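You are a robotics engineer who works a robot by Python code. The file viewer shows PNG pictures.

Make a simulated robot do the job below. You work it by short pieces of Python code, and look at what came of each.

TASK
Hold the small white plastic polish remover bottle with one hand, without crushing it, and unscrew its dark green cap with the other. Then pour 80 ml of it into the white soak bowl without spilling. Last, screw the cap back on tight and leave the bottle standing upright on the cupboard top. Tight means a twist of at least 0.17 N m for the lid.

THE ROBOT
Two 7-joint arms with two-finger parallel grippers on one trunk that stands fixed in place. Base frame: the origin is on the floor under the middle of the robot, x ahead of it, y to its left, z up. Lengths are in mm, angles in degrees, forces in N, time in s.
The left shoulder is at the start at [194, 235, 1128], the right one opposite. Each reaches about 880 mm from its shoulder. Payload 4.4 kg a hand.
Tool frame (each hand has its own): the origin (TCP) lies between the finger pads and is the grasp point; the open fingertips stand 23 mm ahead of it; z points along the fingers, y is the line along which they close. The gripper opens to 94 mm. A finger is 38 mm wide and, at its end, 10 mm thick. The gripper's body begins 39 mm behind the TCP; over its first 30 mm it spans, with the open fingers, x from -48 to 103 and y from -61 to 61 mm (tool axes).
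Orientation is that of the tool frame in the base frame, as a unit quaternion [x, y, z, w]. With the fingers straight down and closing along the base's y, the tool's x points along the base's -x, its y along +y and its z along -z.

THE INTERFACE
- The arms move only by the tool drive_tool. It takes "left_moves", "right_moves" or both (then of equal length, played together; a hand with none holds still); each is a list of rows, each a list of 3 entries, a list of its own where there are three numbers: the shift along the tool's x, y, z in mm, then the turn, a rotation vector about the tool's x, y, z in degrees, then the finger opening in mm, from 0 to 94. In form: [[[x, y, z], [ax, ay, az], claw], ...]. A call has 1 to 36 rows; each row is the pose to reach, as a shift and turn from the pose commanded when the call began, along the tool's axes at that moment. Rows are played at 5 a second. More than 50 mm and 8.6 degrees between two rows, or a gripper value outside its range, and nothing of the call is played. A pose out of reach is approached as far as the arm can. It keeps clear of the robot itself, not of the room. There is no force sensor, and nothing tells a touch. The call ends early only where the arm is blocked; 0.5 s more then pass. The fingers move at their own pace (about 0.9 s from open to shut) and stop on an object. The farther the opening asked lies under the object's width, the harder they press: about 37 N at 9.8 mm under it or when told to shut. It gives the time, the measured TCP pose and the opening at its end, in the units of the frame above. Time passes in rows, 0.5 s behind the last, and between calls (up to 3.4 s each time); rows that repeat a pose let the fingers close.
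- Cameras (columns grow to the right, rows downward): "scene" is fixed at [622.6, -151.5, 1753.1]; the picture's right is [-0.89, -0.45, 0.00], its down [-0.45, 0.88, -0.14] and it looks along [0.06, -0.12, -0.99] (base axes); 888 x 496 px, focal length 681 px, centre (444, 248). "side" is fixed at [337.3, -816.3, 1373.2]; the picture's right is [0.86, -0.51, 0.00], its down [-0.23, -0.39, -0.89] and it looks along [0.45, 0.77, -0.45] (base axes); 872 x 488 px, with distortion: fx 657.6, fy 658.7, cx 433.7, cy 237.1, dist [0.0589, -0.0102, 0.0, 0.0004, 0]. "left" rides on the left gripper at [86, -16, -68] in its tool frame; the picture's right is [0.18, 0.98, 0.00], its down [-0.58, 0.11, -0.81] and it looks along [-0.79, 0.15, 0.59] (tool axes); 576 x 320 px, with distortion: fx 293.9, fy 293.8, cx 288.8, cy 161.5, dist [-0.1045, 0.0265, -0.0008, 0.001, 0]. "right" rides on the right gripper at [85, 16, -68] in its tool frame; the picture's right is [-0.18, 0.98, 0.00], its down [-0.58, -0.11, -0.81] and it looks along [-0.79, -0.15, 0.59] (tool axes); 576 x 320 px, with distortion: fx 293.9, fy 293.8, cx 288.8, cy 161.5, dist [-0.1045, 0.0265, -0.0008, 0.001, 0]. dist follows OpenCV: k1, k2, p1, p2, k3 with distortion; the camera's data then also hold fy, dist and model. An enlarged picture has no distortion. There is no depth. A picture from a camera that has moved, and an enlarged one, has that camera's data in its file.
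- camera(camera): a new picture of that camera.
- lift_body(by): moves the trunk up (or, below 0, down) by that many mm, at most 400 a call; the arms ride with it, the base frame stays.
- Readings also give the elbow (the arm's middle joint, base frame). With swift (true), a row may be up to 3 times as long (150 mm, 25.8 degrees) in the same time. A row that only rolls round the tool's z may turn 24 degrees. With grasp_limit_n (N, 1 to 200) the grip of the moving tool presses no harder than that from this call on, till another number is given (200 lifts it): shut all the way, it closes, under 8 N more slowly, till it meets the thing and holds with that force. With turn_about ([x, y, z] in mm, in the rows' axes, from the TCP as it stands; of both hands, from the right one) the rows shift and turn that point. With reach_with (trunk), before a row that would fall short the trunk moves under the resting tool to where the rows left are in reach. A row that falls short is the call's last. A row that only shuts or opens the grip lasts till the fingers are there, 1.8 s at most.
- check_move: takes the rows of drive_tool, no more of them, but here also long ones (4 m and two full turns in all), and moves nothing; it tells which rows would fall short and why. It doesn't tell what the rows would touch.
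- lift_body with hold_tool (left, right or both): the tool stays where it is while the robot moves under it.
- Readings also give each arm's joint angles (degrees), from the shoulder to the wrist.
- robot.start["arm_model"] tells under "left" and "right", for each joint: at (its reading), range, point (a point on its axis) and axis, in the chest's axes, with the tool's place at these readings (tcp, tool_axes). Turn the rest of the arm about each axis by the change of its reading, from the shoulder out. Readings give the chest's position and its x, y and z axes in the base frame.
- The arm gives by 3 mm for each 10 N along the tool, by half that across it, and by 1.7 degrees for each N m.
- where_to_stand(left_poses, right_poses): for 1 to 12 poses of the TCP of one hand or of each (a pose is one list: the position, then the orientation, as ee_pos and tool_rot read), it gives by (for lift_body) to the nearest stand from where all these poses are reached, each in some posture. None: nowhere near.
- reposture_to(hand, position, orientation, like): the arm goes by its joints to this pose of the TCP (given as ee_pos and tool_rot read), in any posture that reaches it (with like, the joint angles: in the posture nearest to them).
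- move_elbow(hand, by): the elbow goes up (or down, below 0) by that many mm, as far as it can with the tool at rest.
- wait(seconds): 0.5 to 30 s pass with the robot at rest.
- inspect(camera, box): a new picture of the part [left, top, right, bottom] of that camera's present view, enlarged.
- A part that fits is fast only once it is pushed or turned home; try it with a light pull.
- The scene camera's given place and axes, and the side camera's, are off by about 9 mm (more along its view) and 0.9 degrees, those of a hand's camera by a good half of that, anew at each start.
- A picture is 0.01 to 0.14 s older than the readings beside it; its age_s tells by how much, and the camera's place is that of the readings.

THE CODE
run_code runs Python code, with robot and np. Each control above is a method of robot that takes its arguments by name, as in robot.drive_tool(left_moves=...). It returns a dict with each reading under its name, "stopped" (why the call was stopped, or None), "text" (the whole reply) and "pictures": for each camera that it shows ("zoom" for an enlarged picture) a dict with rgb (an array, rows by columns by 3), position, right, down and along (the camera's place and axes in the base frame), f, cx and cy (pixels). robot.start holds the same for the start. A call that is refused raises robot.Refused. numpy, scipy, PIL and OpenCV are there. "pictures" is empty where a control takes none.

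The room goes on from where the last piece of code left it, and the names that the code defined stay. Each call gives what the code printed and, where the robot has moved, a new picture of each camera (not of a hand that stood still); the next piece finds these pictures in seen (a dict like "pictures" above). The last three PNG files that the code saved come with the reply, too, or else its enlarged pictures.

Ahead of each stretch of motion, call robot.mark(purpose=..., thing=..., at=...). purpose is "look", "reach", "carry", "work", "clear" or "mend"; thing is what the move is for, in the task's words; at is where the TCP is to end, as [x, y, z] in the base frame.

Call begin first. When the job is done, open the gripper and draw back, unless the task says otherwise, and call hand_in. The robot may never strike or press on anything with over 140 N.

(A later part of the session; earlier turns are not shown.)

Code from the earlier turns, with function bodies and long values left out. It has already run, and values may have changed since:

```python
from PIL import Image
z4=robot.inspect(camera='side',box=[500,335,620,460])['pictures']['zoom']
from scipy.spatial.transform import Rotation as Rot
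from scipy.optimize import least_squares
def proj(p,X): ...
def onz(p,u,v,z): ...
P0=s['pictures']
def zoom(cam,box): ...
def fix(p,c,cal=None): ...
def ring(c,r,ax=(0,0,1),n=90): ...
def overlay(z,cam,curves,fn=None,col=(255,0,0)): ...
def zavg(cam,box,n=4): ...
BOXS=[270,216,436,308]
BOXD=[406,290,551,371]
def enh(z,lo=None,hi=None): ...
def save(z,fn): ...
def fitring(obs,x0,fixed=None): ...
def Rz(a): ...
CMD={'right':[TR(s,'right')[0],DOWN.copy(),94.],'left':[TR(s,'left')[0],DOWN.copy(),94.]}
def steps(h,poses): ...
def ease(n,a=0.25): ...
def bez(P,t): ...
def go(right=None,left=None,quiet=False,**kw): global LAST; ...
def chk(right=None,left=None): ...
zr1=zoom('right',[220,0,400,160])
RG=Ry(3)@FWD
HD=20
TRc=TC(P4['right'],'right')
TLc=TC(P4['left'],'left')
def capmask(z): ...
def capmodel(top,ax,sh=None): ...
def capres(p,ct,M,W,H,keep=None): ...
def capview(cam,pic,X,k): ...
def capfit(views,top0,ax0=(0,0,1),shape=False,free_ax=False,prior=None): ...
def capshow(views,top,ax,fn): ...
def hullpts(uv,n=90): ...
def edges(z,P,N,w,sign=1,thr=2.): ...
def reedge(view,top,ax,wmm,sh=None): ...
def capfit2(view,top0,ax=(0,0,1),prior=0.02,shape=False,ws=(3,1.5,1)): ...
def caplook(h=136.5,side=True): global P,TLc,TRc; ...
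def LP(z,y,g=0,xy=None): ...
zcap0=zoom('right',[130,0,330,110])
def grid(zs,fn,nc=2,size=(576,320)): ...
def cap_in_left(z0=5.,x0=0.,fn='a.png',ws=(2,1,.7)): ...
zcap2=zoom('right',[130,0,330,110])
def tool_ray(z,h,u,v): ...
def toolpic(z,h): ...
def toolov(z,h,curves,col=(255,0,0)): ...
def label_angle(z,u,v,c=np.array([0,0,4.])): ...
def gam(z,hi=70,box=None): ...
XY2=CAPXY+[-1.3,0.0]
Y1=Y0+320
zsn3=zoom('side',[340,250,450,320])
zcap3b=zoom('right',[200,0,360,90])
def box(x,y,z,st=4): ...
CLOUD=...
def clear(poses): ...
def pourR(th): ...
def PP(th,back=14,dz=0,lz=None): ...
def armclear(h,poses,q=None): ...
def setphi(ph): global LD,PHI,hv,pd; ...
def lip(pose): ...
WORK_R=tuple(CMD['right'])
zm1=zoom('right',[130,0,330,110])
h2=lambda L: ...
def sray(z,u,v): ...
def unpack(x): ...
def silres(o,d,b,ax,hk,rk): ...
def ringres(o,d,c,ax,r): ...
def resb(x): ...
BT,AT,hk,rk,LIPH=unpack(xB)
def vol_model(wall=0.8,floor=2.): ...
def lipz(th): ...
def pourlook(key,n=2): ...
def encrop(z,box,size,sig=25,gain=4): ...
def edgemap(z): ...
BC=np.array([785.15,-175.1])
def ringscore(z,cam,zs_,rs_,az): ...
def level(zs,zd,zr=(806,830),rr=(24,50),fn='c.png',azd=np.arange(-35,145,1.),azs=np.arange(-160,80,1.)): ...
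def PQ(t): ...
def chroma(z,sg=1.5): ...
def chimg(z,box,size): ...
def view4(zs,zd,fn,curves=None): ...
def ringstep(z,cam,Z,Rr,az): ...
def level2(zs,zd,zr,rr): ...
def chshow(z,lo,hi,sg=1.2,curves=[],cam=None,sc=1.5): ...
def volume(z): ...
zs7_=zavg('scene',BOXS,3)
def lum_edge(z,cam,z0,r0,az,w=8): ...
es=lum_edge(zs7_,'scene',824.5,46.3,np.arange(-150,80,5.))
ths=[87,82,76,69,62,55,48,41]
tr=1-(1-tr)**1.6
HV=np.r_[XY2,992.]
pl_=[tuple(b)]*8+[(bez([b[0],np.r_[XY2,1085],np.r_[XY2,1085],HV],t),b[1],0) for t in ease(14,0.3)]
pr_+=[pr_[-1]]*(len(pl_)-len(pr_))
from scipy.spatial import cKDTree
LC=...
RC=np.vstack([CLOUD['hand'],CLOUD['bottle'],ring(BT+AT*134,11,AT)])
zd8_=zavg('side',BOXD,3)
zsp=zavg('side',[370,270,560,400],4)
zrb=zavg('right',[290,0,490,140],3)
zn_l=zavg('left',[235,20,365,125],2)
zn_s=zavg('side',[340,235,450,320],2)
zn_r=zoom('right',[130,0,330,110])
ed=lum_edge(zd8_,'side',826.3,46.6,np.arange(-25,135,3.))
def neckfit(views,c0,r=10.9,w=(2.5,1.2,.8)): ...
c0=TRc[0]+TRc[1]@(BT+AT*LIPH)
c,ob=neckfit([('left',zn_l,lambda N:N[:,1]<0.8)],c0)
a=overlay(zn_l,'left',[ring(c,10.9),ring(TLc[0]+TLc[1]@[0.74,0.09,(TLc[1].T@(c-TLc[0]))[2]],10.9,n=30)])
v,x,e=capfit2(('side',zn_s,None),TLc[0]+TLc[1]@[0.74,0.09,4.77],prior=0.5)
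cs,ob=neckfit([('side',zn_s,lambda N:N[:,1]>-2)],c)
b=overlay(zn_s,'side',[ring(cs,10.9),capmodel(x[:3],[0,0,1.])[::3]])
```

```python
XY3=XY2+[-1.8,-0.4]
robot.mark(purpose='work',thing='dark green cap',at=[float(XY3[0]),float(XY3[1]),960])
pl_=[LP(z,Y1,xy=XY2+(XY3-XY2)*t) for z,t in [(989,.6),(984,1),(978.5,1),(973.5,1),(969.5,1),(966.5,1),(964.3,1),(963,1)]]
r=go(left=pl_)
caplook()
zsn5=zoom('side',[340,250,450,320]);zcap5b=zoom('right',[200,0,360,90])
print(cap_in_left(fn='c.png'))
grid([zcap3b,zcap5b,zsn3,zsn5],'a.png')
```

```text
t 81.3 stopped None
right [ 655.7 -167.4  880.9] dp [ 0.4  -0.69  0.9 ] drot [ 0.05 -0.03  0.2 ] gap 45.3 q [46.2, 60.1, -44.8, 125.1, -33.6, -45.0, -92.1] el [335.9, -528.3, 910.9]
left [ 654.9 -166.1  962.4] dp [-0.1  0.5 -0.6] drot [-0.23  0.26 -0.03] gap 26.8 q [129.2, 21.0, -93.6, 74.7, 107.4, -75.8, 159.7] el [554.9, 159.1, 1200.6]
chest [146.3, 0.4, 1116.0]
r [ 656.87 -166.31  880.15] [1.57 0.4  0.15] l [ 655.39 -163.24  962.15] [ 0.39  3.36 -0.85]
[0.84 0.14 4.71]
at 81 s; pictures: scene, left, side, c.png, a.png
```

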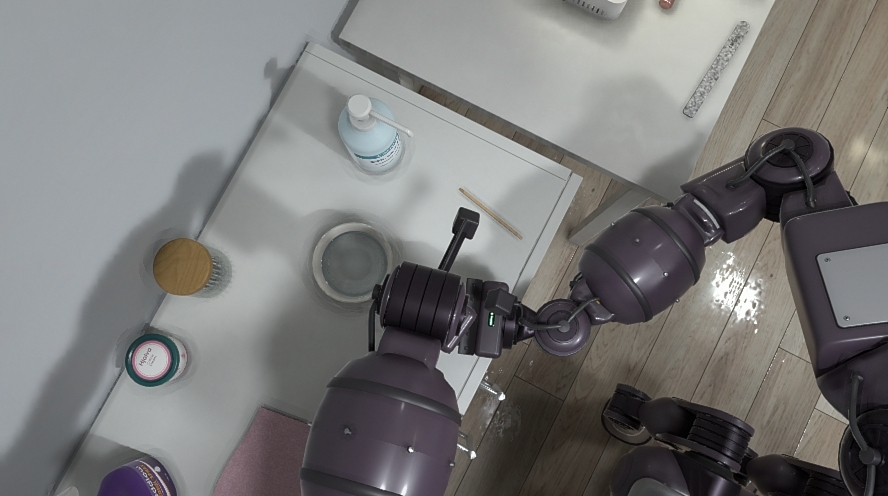

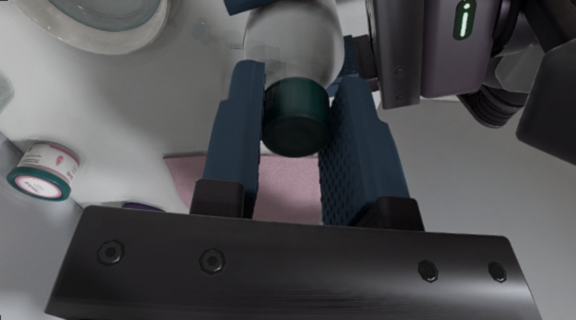

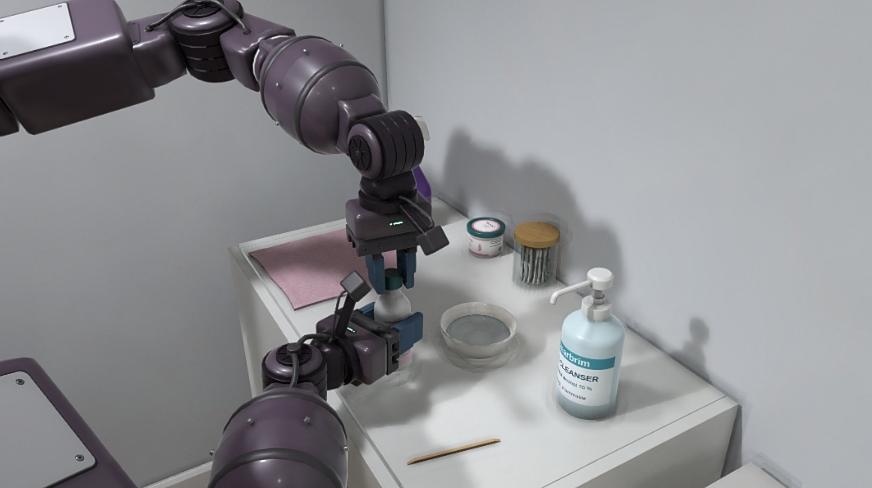

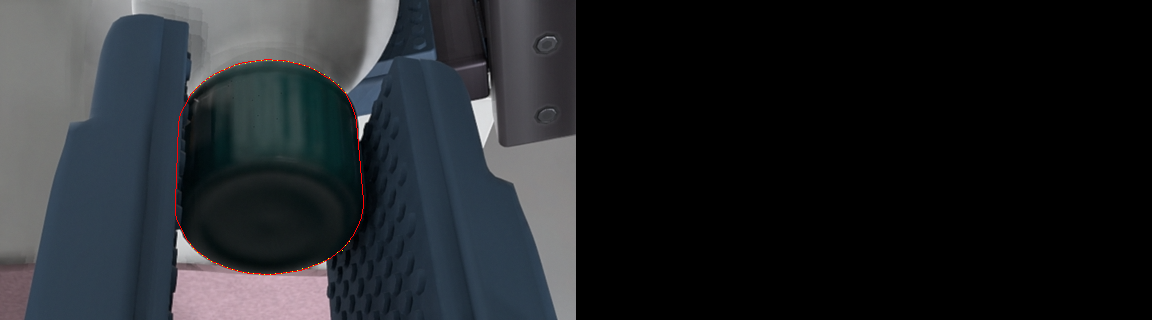

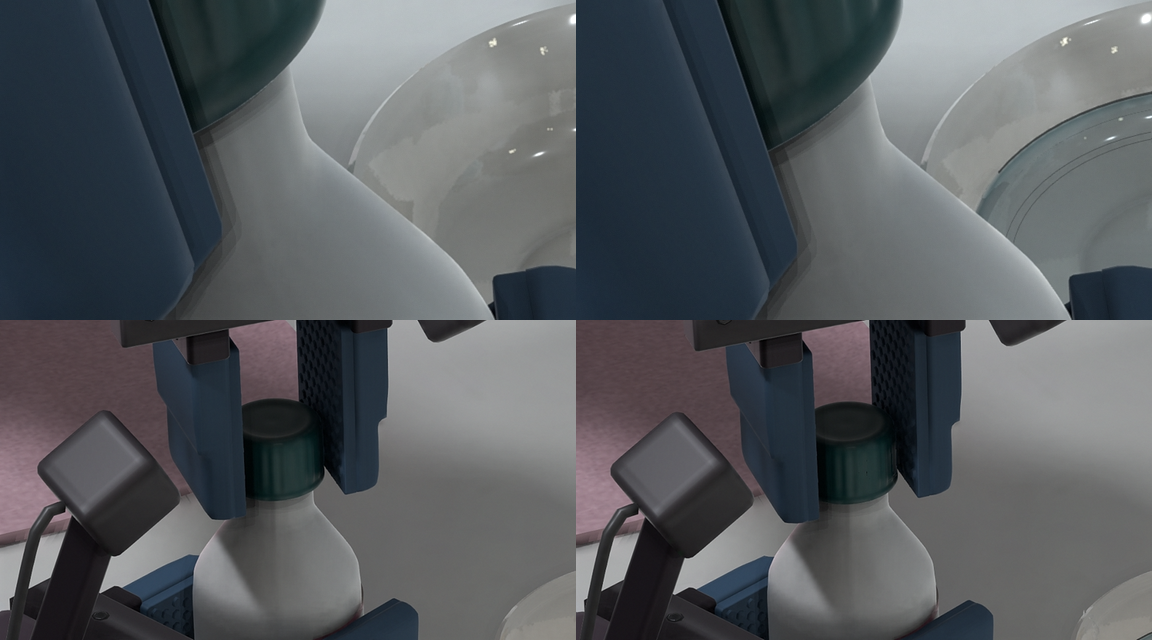

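```python
zlab4=zoom('right',[200,130,380,250])
ys=ease(16,0.15)*232
pl_=[LP(963-min(0.7,0.35*(i+1))-2.3*y/270,Y1-y,xy=XY3) for i,y in enumerate(ys)]
print(steps('left',pl_));chk(left=pl_)
r=go(left=pl_)
caplook()
zlab5=zoom('right',[200,130,380,250]);zcap5=zoom('right',[130,0,330,110])
print(cap_in_left(fn='c.png'))
grid([zlab4,zlab5,zcap2,zcap5],'a.png')
```

```text
(np.float64(0.4573572170301077), np.float64(16.261682242990673))
every row is in reach
t 84.9 stopped None
right [ 656.1 -166.8  880.2] dp [ 0.8  -0.09  0.2 ] drot [ 0.04 -0.03  0.04] gap 45.3 q [46.2, 59.9, -44.9, 124.8, -33.6, -45.1, -92.2] el [336.2, -524.9, 909.2]
left [ 656.8 -165.5  959.6] dp [ 1.8   1.1  -0.72] drot [ 0.    0.   -0.09] gap 26.8 q [121.3, 20.4, -82.2, 74.6, 96.4, -84.2, -70.3] el [561.5, 166.3, 1151.0]
chest [146.0, 0.4, 1116.4]
r [ 656.55 -165.18  880.2 ] [1.25 1.53 0.2 ] l [ 655.5  -165.13  960.39] [0.5  1.47 0.06]
[0.4  0.16 5.17]
at 85 s; pictures: scene, left, side, c.png, a.png
```

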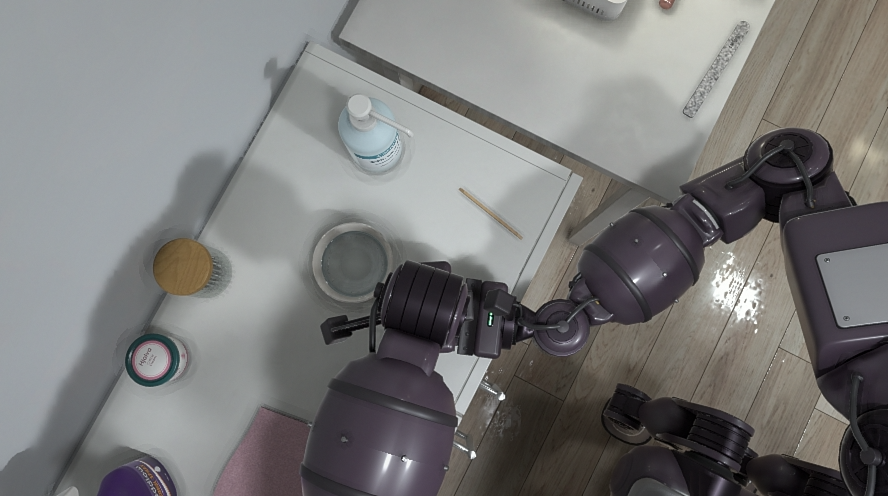

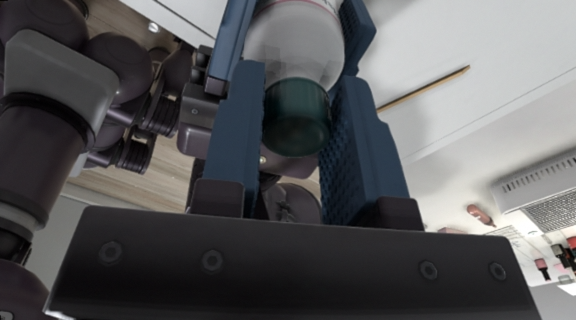

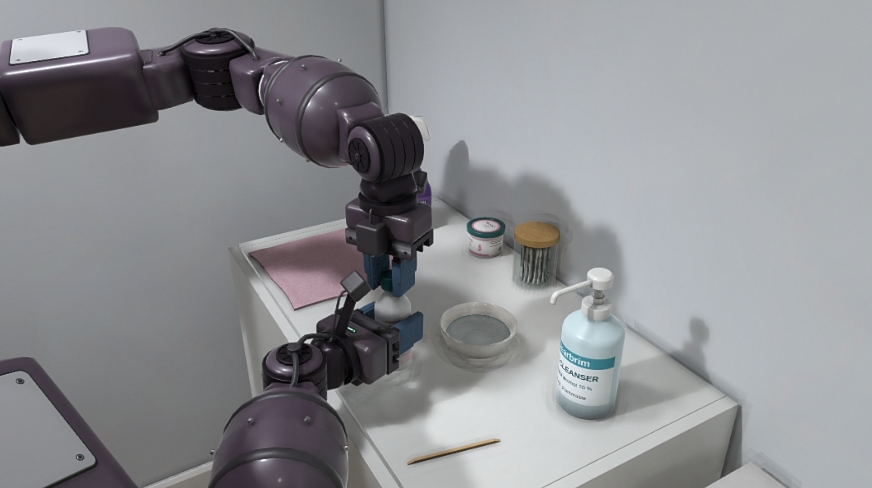

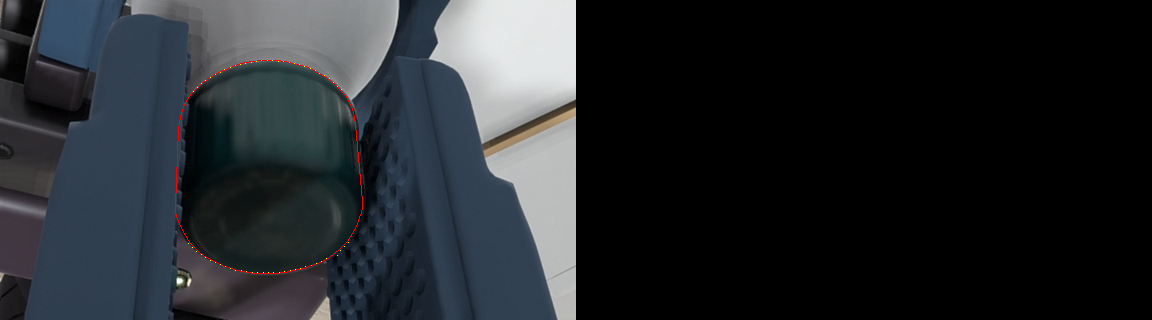

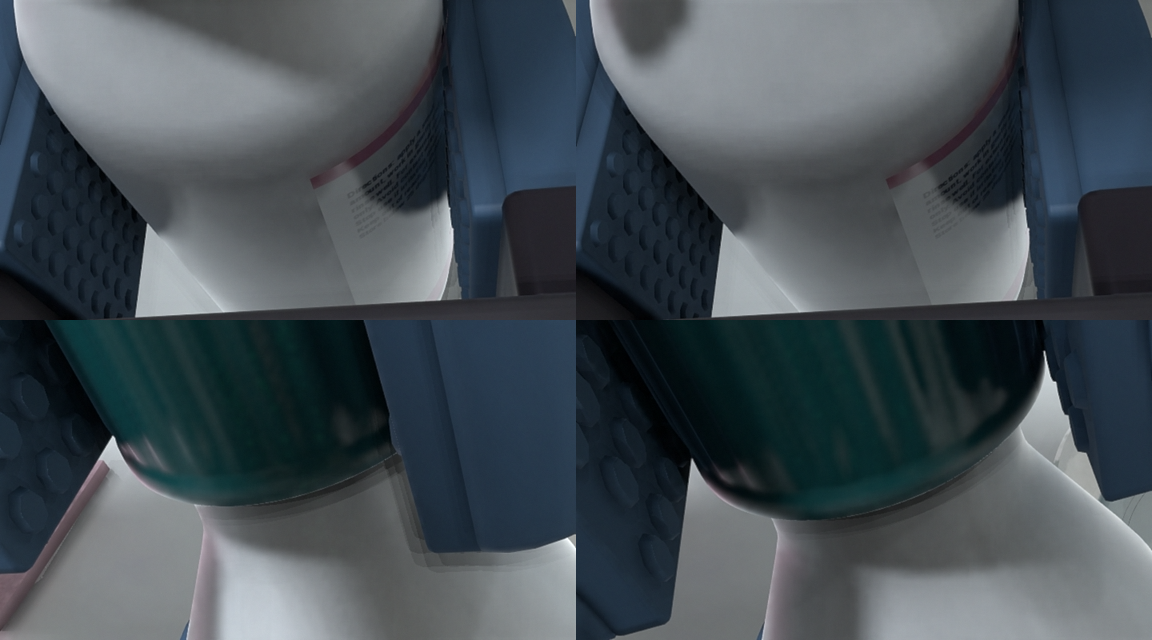

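```python
zrib0=zavg('left',[250,70,346,160],3);Z2=CMD['left'][0][2]
pl_=[LP(Z2-0.4*(y-232)/56,Y1-y,xy=XY3) for y in [237,244,252,260,268,275,282,288]]
r=go(left=pl_)
caplook()
zlab6=zoom('right',[200,130,380,250]);zcap6=zoom('right',[130,0,330,110]);zrib1=zavg('left',[250,70,346,160],3)
print(cap_in_left(fn='c.png'))
grid([zlab5,zlab6,zcap5,zcap6,gam(zrib0,130),gam(zrib1,130)],'a.png')
```

```text
t 86.9 stopped None
right [ 654.8 -165.9  878.5] dp [-0.5   0.81 -1.5 ] drot [-0.    0.12 -0.62] gap 45.8 q [46.2, 59.6, -45.0, 124.9, -33.5, -46.0, -92.6] el [334.1, -525.7, 910.0]
left [ 657.5 -166.   957.2] dp [ 2.5   0.6  -2.72] drot [-0.05 -0.22  0.71] gap 26.9 q [120.3, 20.2, -80.9, 74.4, 95.0, -85.0, -125.7] el [561.4, 169.0, 1145.1]
chest [146.4, 0.3, 1116.5]
r [ 656.24 -165.63  878.97] [ 0.94  1.08 -1.03] l [ 657.12 -165.04  959.21] [ 2.12  1.56 -0.71]
[-1.81  0.2   4.91]
at 87 s; pictures: scene, left, side, c.png, a.png
```

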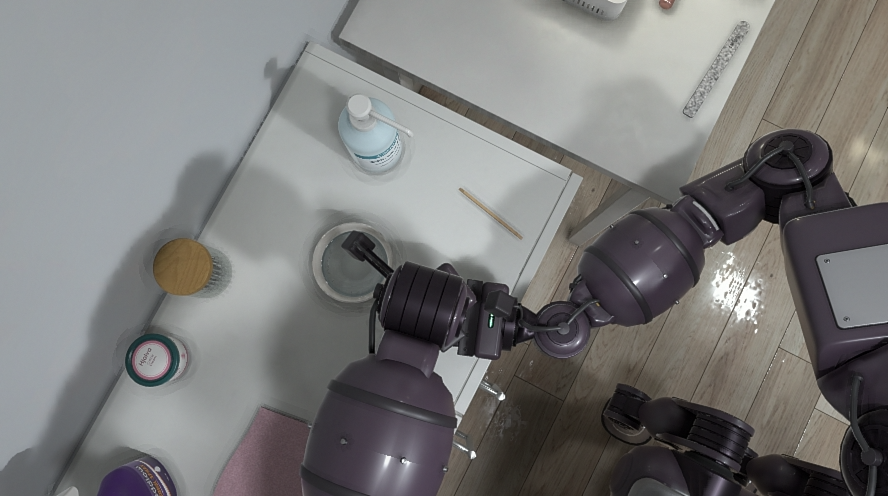

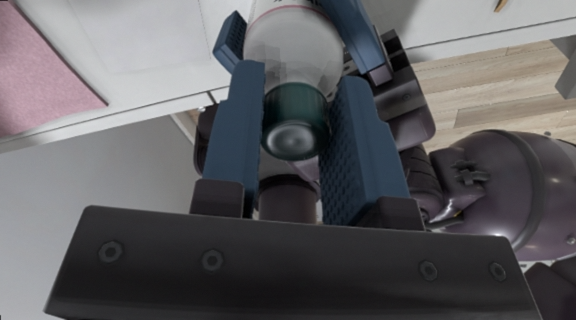

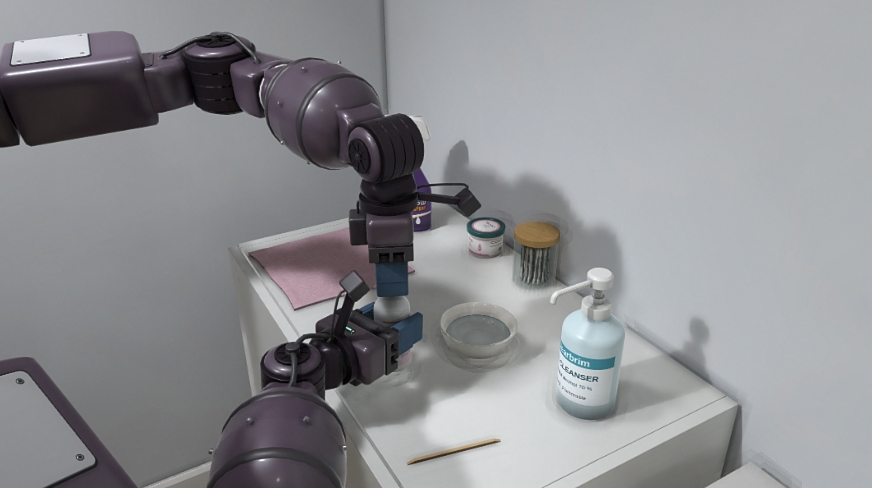

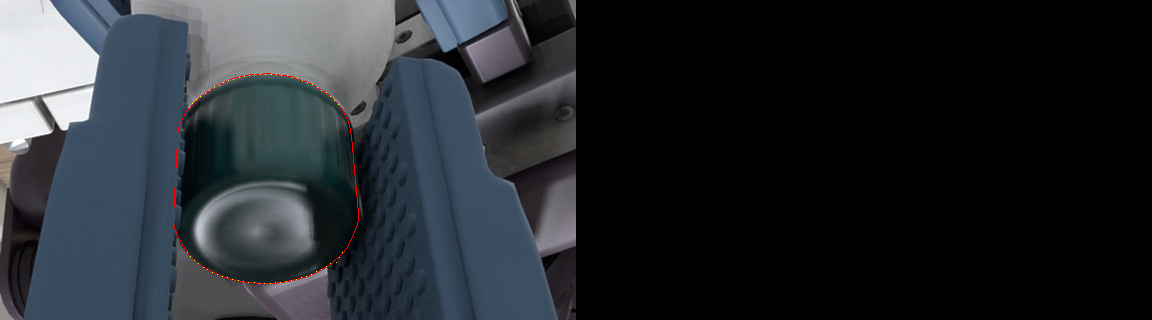

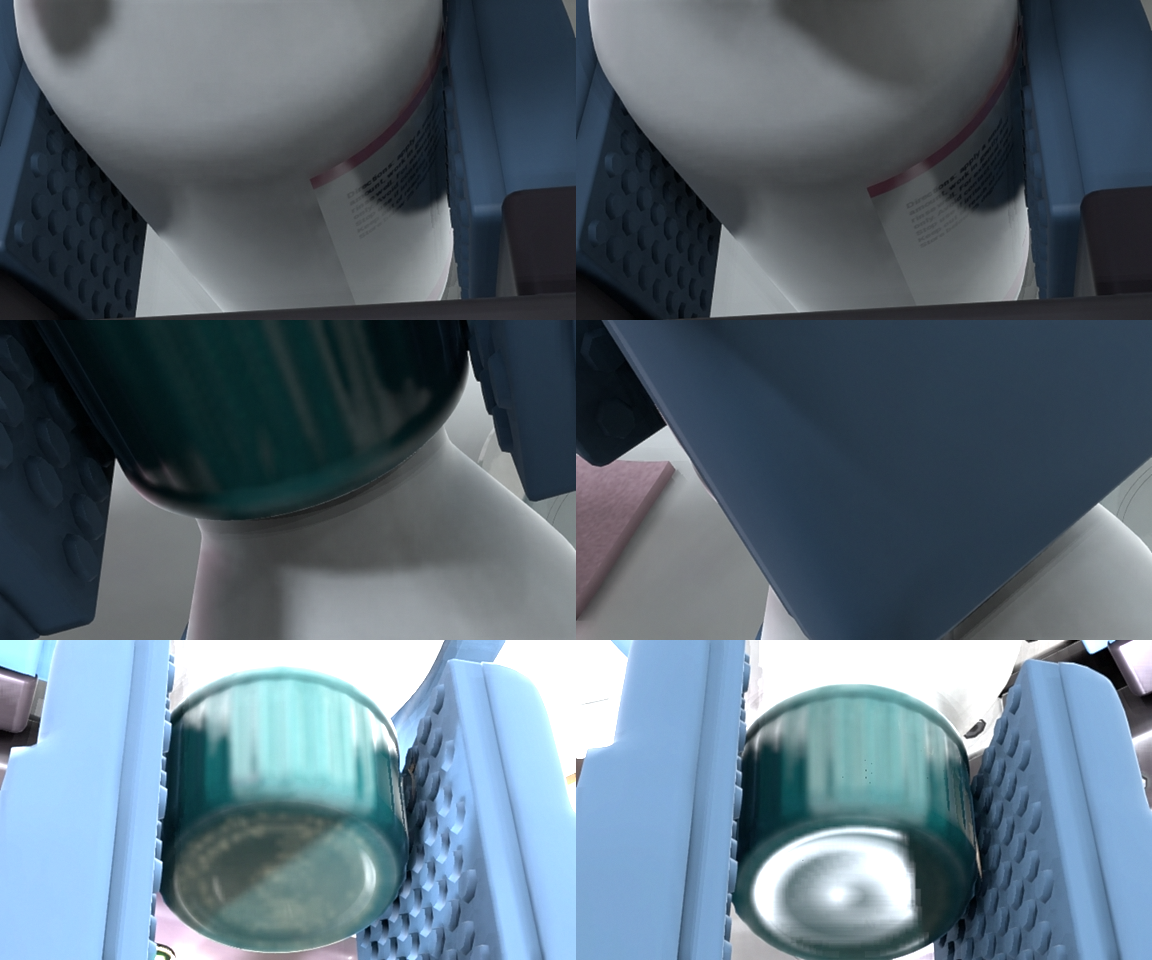

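```python
print('loaded: camera-derived twist',np.degrees(Rot.from_matrix(TRc[1]@CMD['right'][1].T).as_rotvec()),np.degrees(Rot.from_matrix(TLc[1]@CMD['left'][1].T).as_rotvec()))
zbg0=zoom('right',[380,0,576,110])
b=CMD['left'];PARK2=np.array([590,-20,1090.]);b0=b[0]+[1.0,0,0]
pl_=[(b[0],b[1],46)]+[(bez([b[0],b[0]+[0,0,90],b[0]+[0,0,125],PARK2],t),b[1],46+30*max(0,t-.3)/.7) for t in ease(11,0.3)]
print(steps('left',pl_));chk(left=pl_)
robot.mark(purpose='clear',thing='dark green cap',at=[float(x) for x in PARK2])
r=go(left=pl_)
caplook()
print('free: twist',np.degrees(Rot.from_matrix(TRc[1]@CMD['right'][1].T).as_rotvec()))
zbg1=zoom('right',[380,0,576,110]);zcap7=zoom('right',[130,0,330,110]);zsn7=zoom('side',[320,255,465,385]);zlab7=zoom('right',[110,0,430,260])
grid([zcap0,zcap7,zsn7,zlab7,zbg0,zbg1],'a.png')
```

```text
loaded: camera-derived twist [-0.07  0.25 -0.79] [-0.02 -0.19  0.63]
(np.float64(36.27632810067415), np.float64(0.0))
every row is in reach
t 90.6 stopped None
right [ 655.  -165.1  879.7] dp [-0.3   1.61 -0.3 ] drot [ 0.01  0.13 -0.12] gap 45.7 q [46.1, 59.8, -45.0, 124.8, -33.7, -44.9, -92.1] el [333.1, -524.3, 912.3]
left [ 590.7  -20.3 1090.6] dp [ 0.7 -0.3  0.6] drot [ 0.17 -0.27  0.23] gap 78.8 q [124.4, 46.0, -71.8, 105.3, 104.8, -93.9, -117.9] el [547.3, 324.1, 1223.3]
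chest [145.9, 0.9, 1119.0]
r [ 655.1  -165.95  879.17] [-0.2   0.76 -0.83] l [ 591.63  -18.52 1090.91] [1.63 1.48 0.91]
free: twist [-0.02  0.19  0.06]
at 91 s; pictures: scene, left, side, a.png
```

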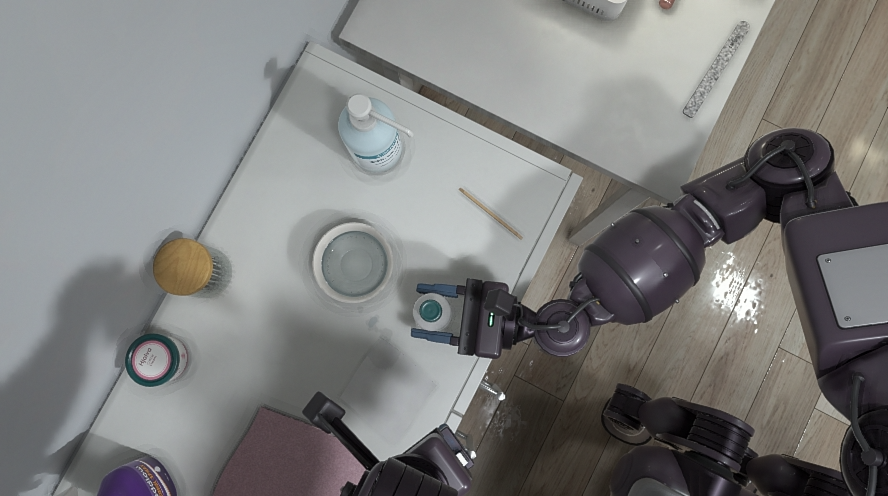

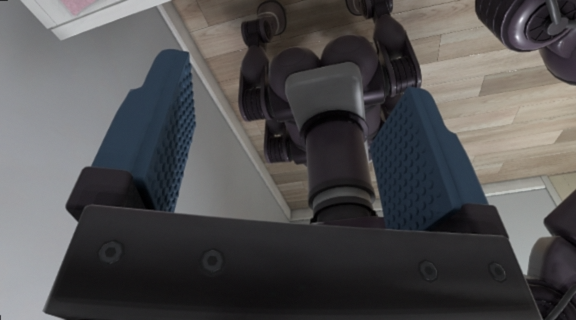

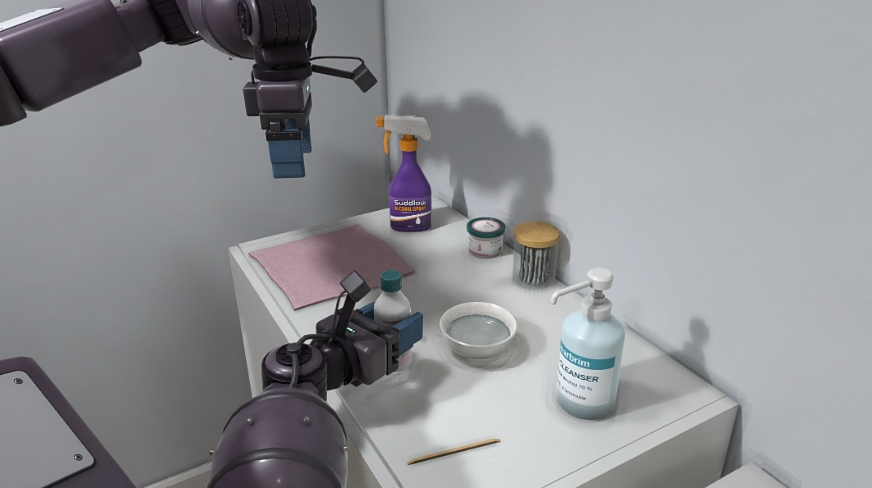

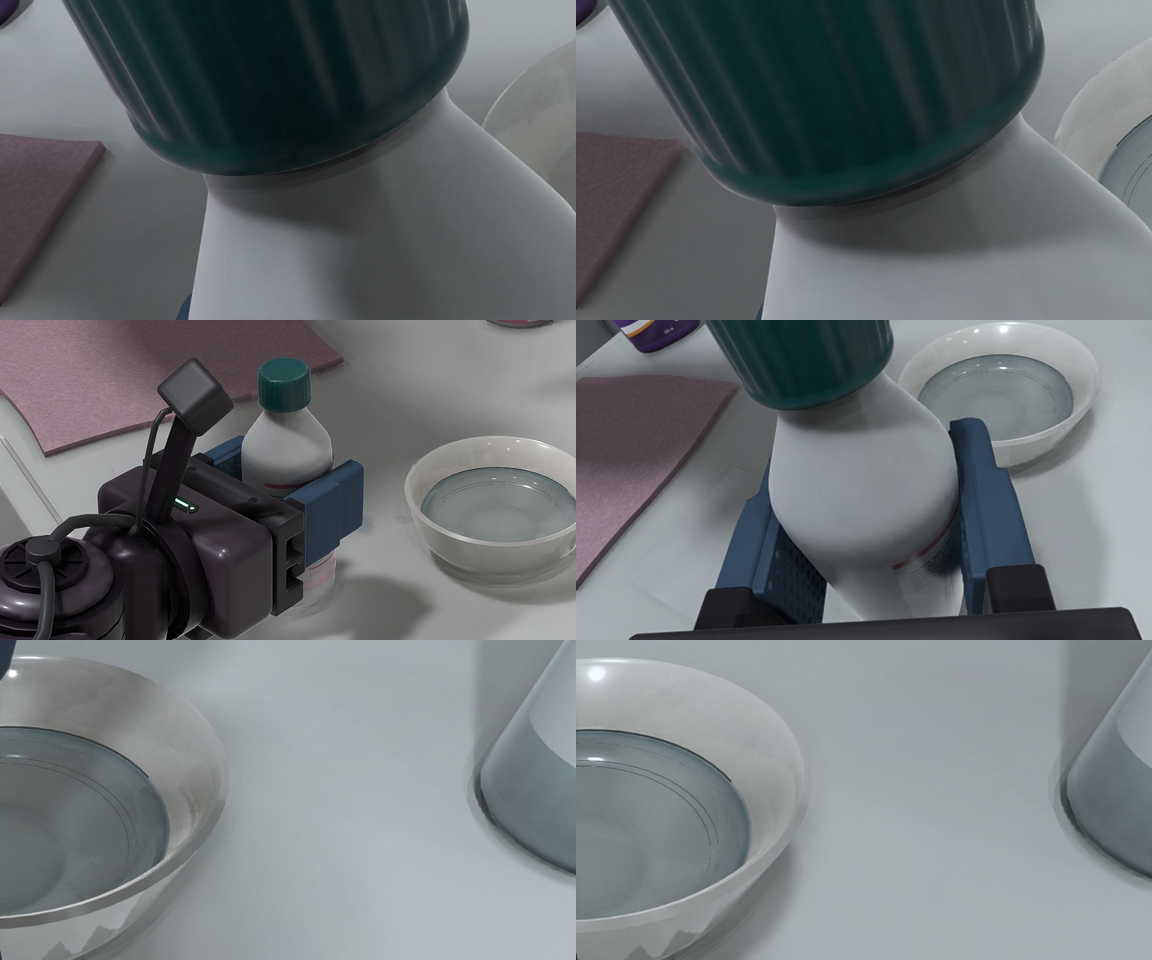

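```python
zp=zavg('scene',[300,285,448,368],4);zp0=dict(P0['scene'])
save(enh(zp,70,175),'a.png')
Image.fromarray(np.clip((P0['scene']['rgb'][285:368,300:448].astype(float)-70)*2.4,0,255).astype(np.uint8)).resize((888,496),Image.BICUBIC).save('b.png')
X=TRc[0]+TRc[1]@(BT+AT*135)
V7=[capview('scene',P['scene'],X,6),capview('side',P['side'],X,6),capview('right',P['right'],X-[0,0,25],2.5)]
for i in range(3):
    V7[i],x,e=capfit2(V7[i],X,prior=0.02 if i==2 else 1.);print(V7[i][0],x[:3],e,TRc[1].T@(x[:3]-TRc[0]))
x,e=capfit(V7[:2],X);print('fixed cams',x[:3],e,TRc[1].T@(x[:3]-TRc[0]))
zbase=zoom('side',[355,310,450,400])
overlay(zbase,'side',[TRc[0]+ring(BT+AT*h,r,AT)@TRc[1].T for h,r in [(0,20),(4,24),(20,24)]],'c.png')
print(onz(fix(P['scene'],'scene'),373,322,800))
```

```text
scene [ 655.9  -163.96  963.66] 0.23283074443172055 [84.44 -1.66 -3.26]
side [ 663.23 -151.19  945.39] 0.25191355981749874 [ 66.82 -11.12   9.  ]
right [ 654.59 -166.44  954.89] 0.17667879869253472 [75.57  0.22 -4.86]
fixed cams [ 656.55 -164.28  954.4 ] 0.3528617908354023 [75.22 -1.13 -2.25]
[ 727.44 -115.36  800.  ]
at 91 s; pictures: a.png, b.png, c.png
```

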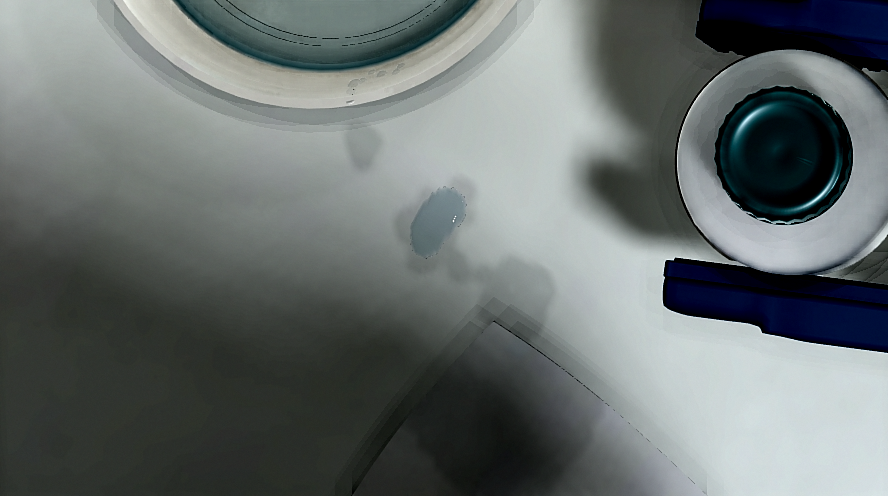

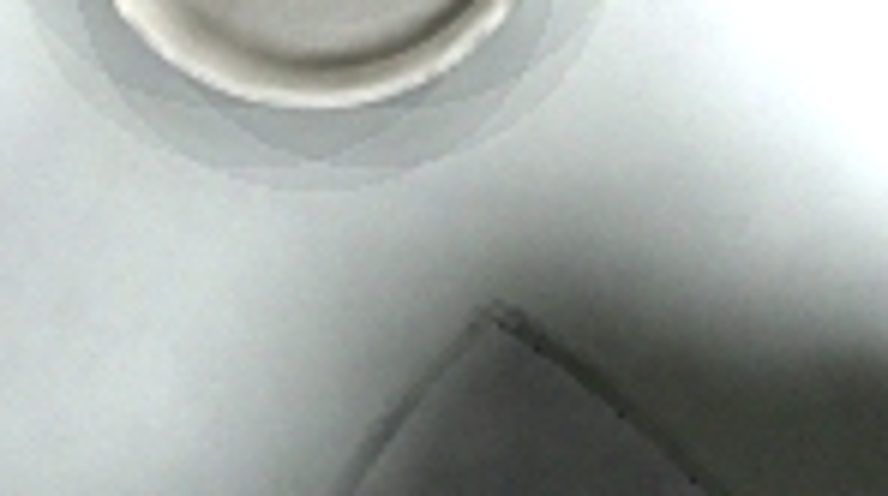

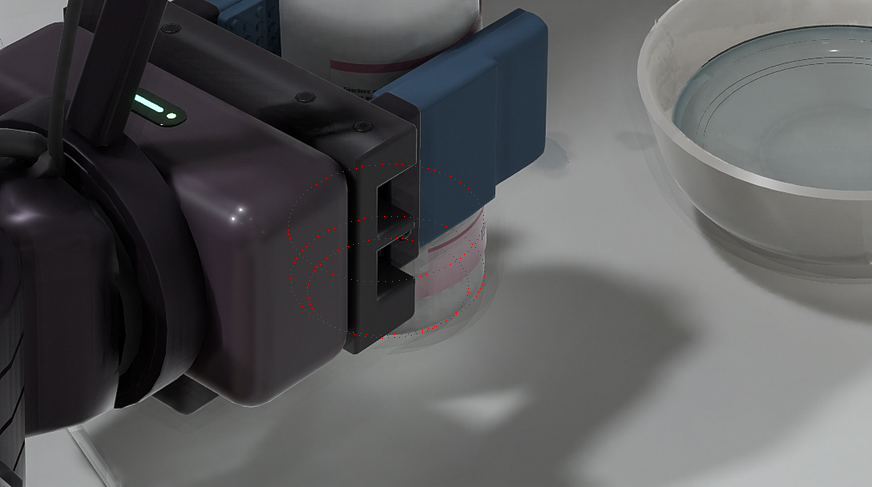

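```python
a=CMD['right'];G2=np.array([751.,-370.,861.0]);up=G2+[0,0,5]
pr_=[(bez([a[0],[650,-290,885],[660,-375,886],G2+[-8,0,24],up],t),Rz(HD*(1-t))@RG,0) for t in ease(16,0.3)]+[(G2+[0,0,2.2],RG,0),(G2,RG,0)]
print(clear(pr_),steps('right',pr_),armclear('right',pr_));chk(right=pr_)
robot.mark(purpose='carry',thing='polish remover bottle',at=[float(x) for x in G2])
r=go(right=pr_)
caplook()
zf1=zoom('side',[480,330,625,465]);zf2=zoom('right',[110,0,430,260])
cur=[ring(np.r_[(TRc[0]+TRc[1]@BT)[:2],799.5+h],r) for h,r in [(0,20),(4,24),(135.8,12)]]
overlay(zf1,'side',cur,'a.png')
```

```text
{'bottle': (np.float64(-1.4), np.float64(50.3)), 'hand': (np.float64(11.3), np.float64(48.8))} (np.float64(29.558943172845336), np.float64(1.5957446808510691)) ([43, 45, 48, 50, 51, 50, 48, 44, 39, 35, 32, 29, 25, 22, 20, 18, 15, 13], array([ 41.,  67., -33., 104., -37., -39., -77.]), array([ 308., -557.,  948.]))
every row is in reach
t 94.7 stopped None
right [ 750.6 -370.3  862.3] dp [-0.4 -0.3  1.3] drot [-0.07 -0.08  0.25] gap 45.7 q [40.4, 66.6, -32.0, 104.6, -36.3, -38.3, -77.8] el [305.8, -555.1, 944.4]
left [ 590.5  -20.1 1090.6] dp [ 0.5 -0.1  0.6] drot [ 0.06 -0.25  0.23] gap 76.0 q [124.3, 46.0, -71.8, 105.3, 104.8, -93.9, -117.9] el [547.3, 324.1, 1223.3]
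chest [145.6, 1.0, 1119.2]
r [ 750.76 -368.87  861.31] [-0.24  1.13  0.31] l [ 591.51  -18.24 1090.83] [1.51 1.76 0.83]
at 95 s; pictures: scene, right, left, side, a.png
```

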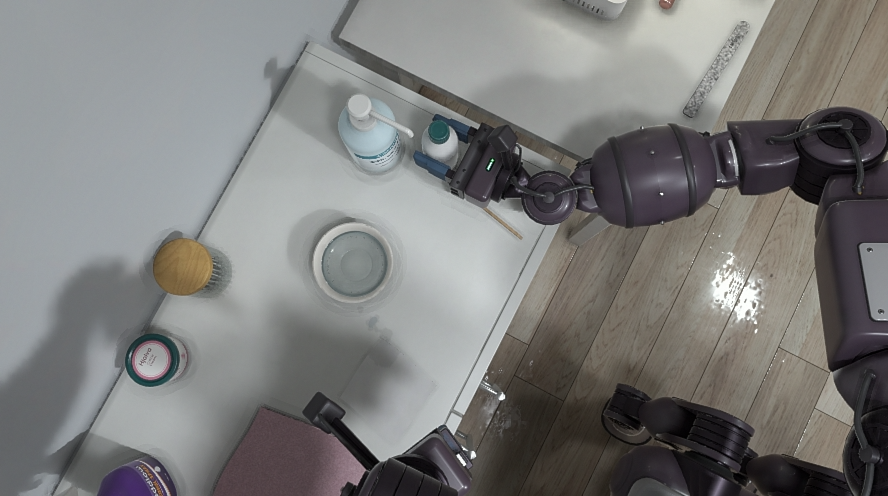

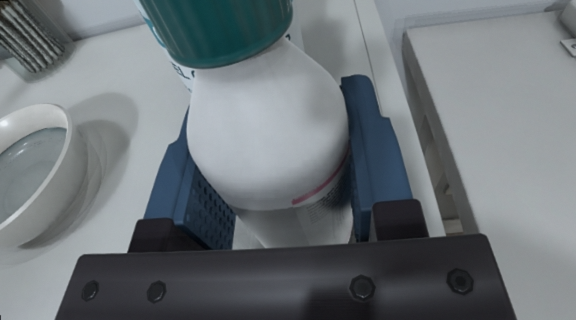

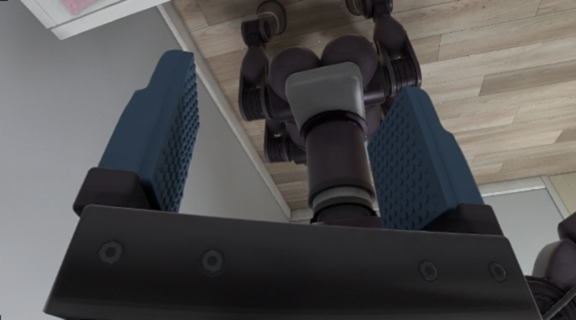

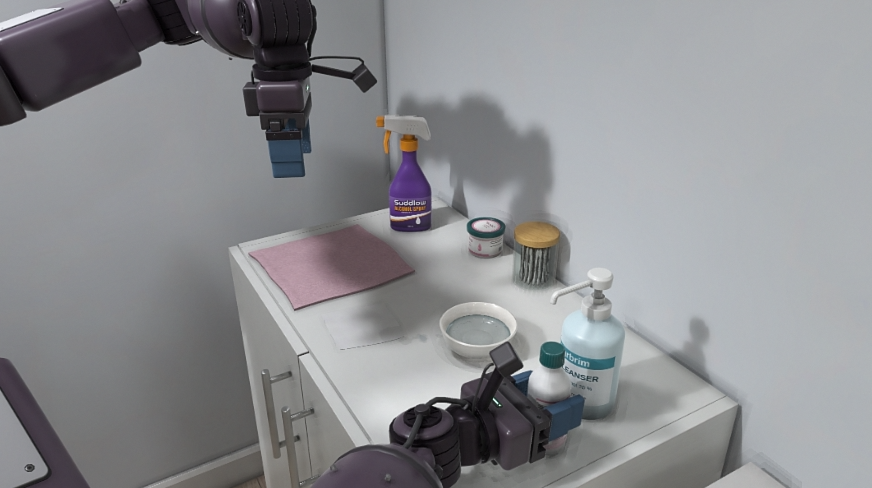

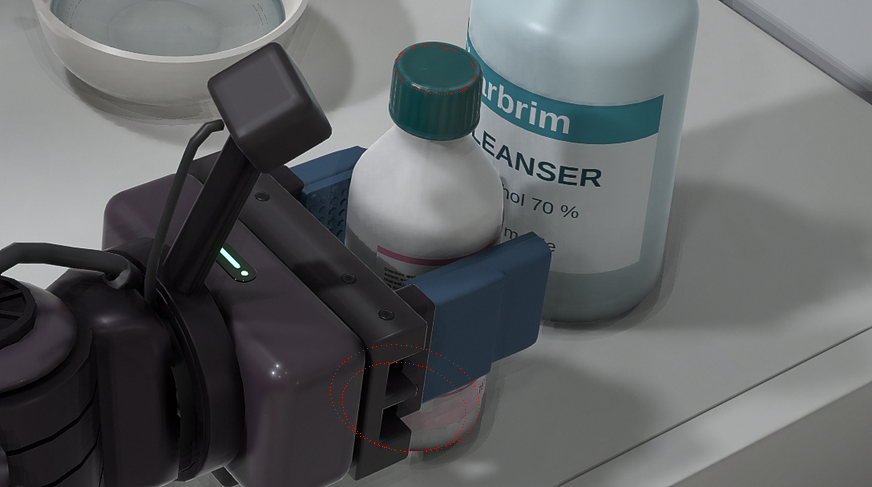

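```python
a=CMD['right'];E=np.array([635,-371,930.])
pr_=[(a[0],RG,78)]+[(bez([a[0],a[0]+[-65,0,2],a[0]+[-95,0,15],E],t),RG,78+12*t) for t in ease(8,0.3)]
print(steps('right',pr_),armclear('right',pr_));chk(right=pr_)
robot.mark(purpose='clear',thing='polish remover bottle',at=[float(x) for x in E])
r=go(right=pr_)
ze1=zoom('side',[500,335,620,460]);ze2=zoom('right',[220,0,400,160]);zs9_=zavg('scene',BOXS,3);zd9_=zavg('side',BOXD,3)
grid([z4,ze1,zr1,ze2],'a.png',size=(720,400))
es=lum_edge(zs9_,'scene',825,46.6,np.arange(0,360,5.));ed=lum_edge(zd9_,'side',825.5,46.6,np.arange(-25,135,3.),w=10)
xl,e=fitring([(fix(zs9_,'scene'),es),(fix(zd9_,'side'),ed)],[785,-175,824,46]);print(xl,e,volume(xl[2]))
overlay(enh(zd9_,40,190),'side',[ring(np.r_[BC,824.1],45.9)],'b.png')
```

```text
(np.float64(23.726742237827274), np.float64(0.0)) ([13, 14, 16, 26, 42, 61, 82, 100, 109], array([ 23.,  83., -22., 129., -32., -51., -74.]), array([ 238., -606., 1037.]))
every row is in reach
t 97.8 stopped None
right [ 635.2 -371.1  930.8] dp [ 0.2 -0.1  0.8] drot [0.01 0.4  0.32] gap 89.4 q [22.7, 82.9, -21.5, 129.1, -31.2, -50.1, -74.7] el [237.3, -607.8, 1033.6]
left [ 590.4  -20.2 1090.9] dp [ 0.4 -0.2  0.9] drot [ 0.17 -0.27  0.23] gap 76.0 q [124.4, 46.1, -71.7, 105.4, 104.8, -94.0, -117.9] el [547.3, 324.1, 1223.3]
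chest [145.9, 0.9, 1119.0]
[ 785.34 -175.1   825.21   45.84] 3.3717781070679287 87.0400846689148
at 98 s; pictures: scene, right, side, a.png, b.png
```

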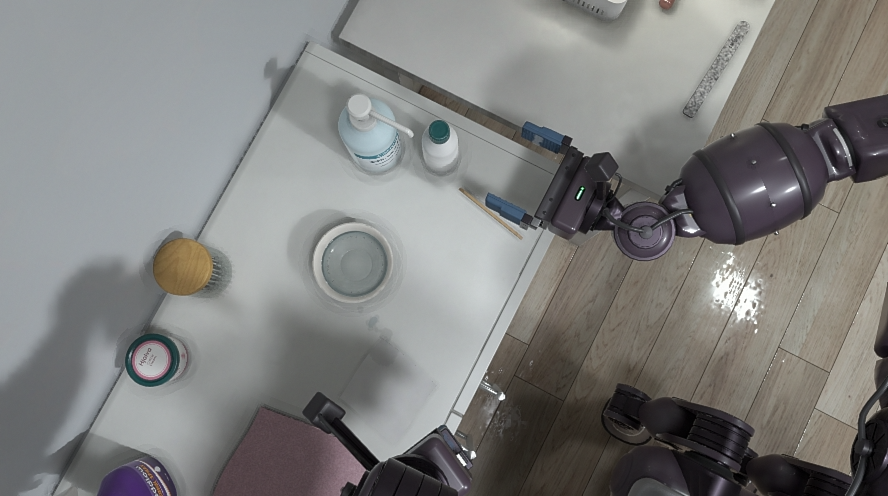

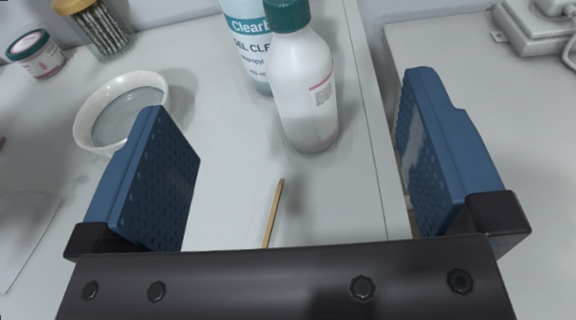

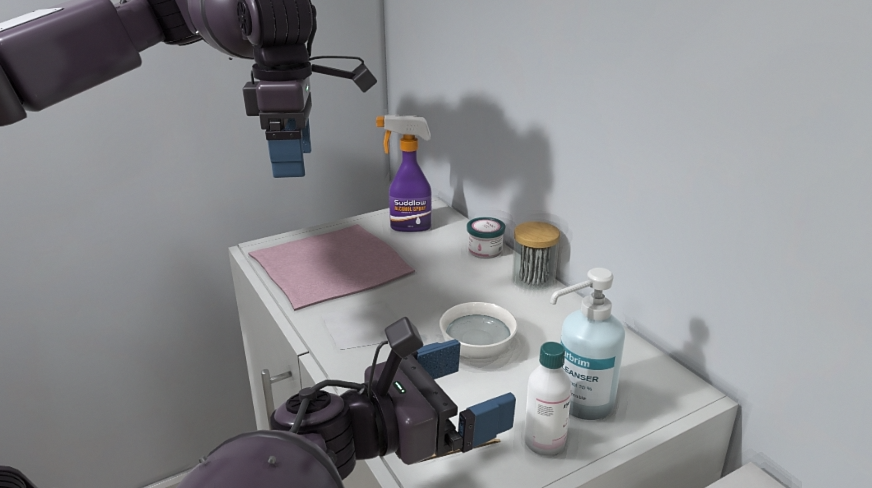

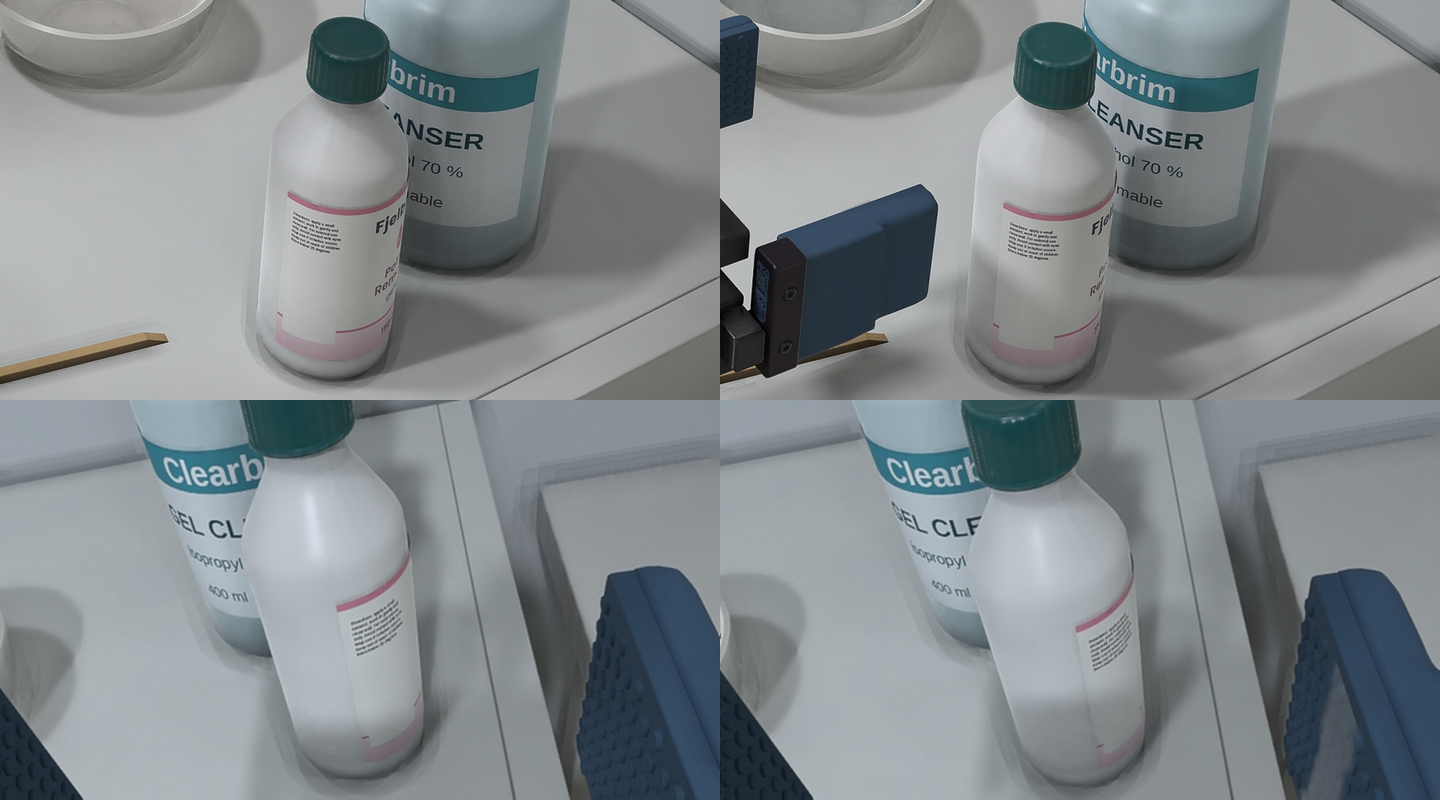

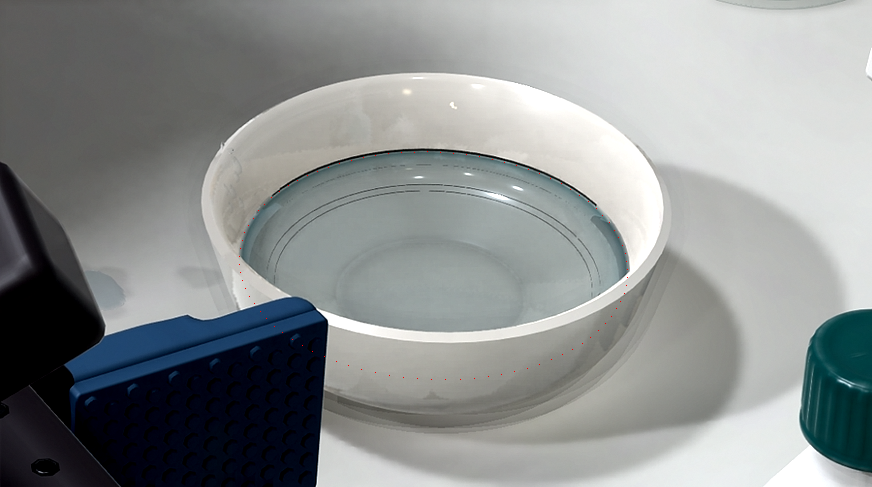

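Request:
hand_in()

```text
Handed in.
```

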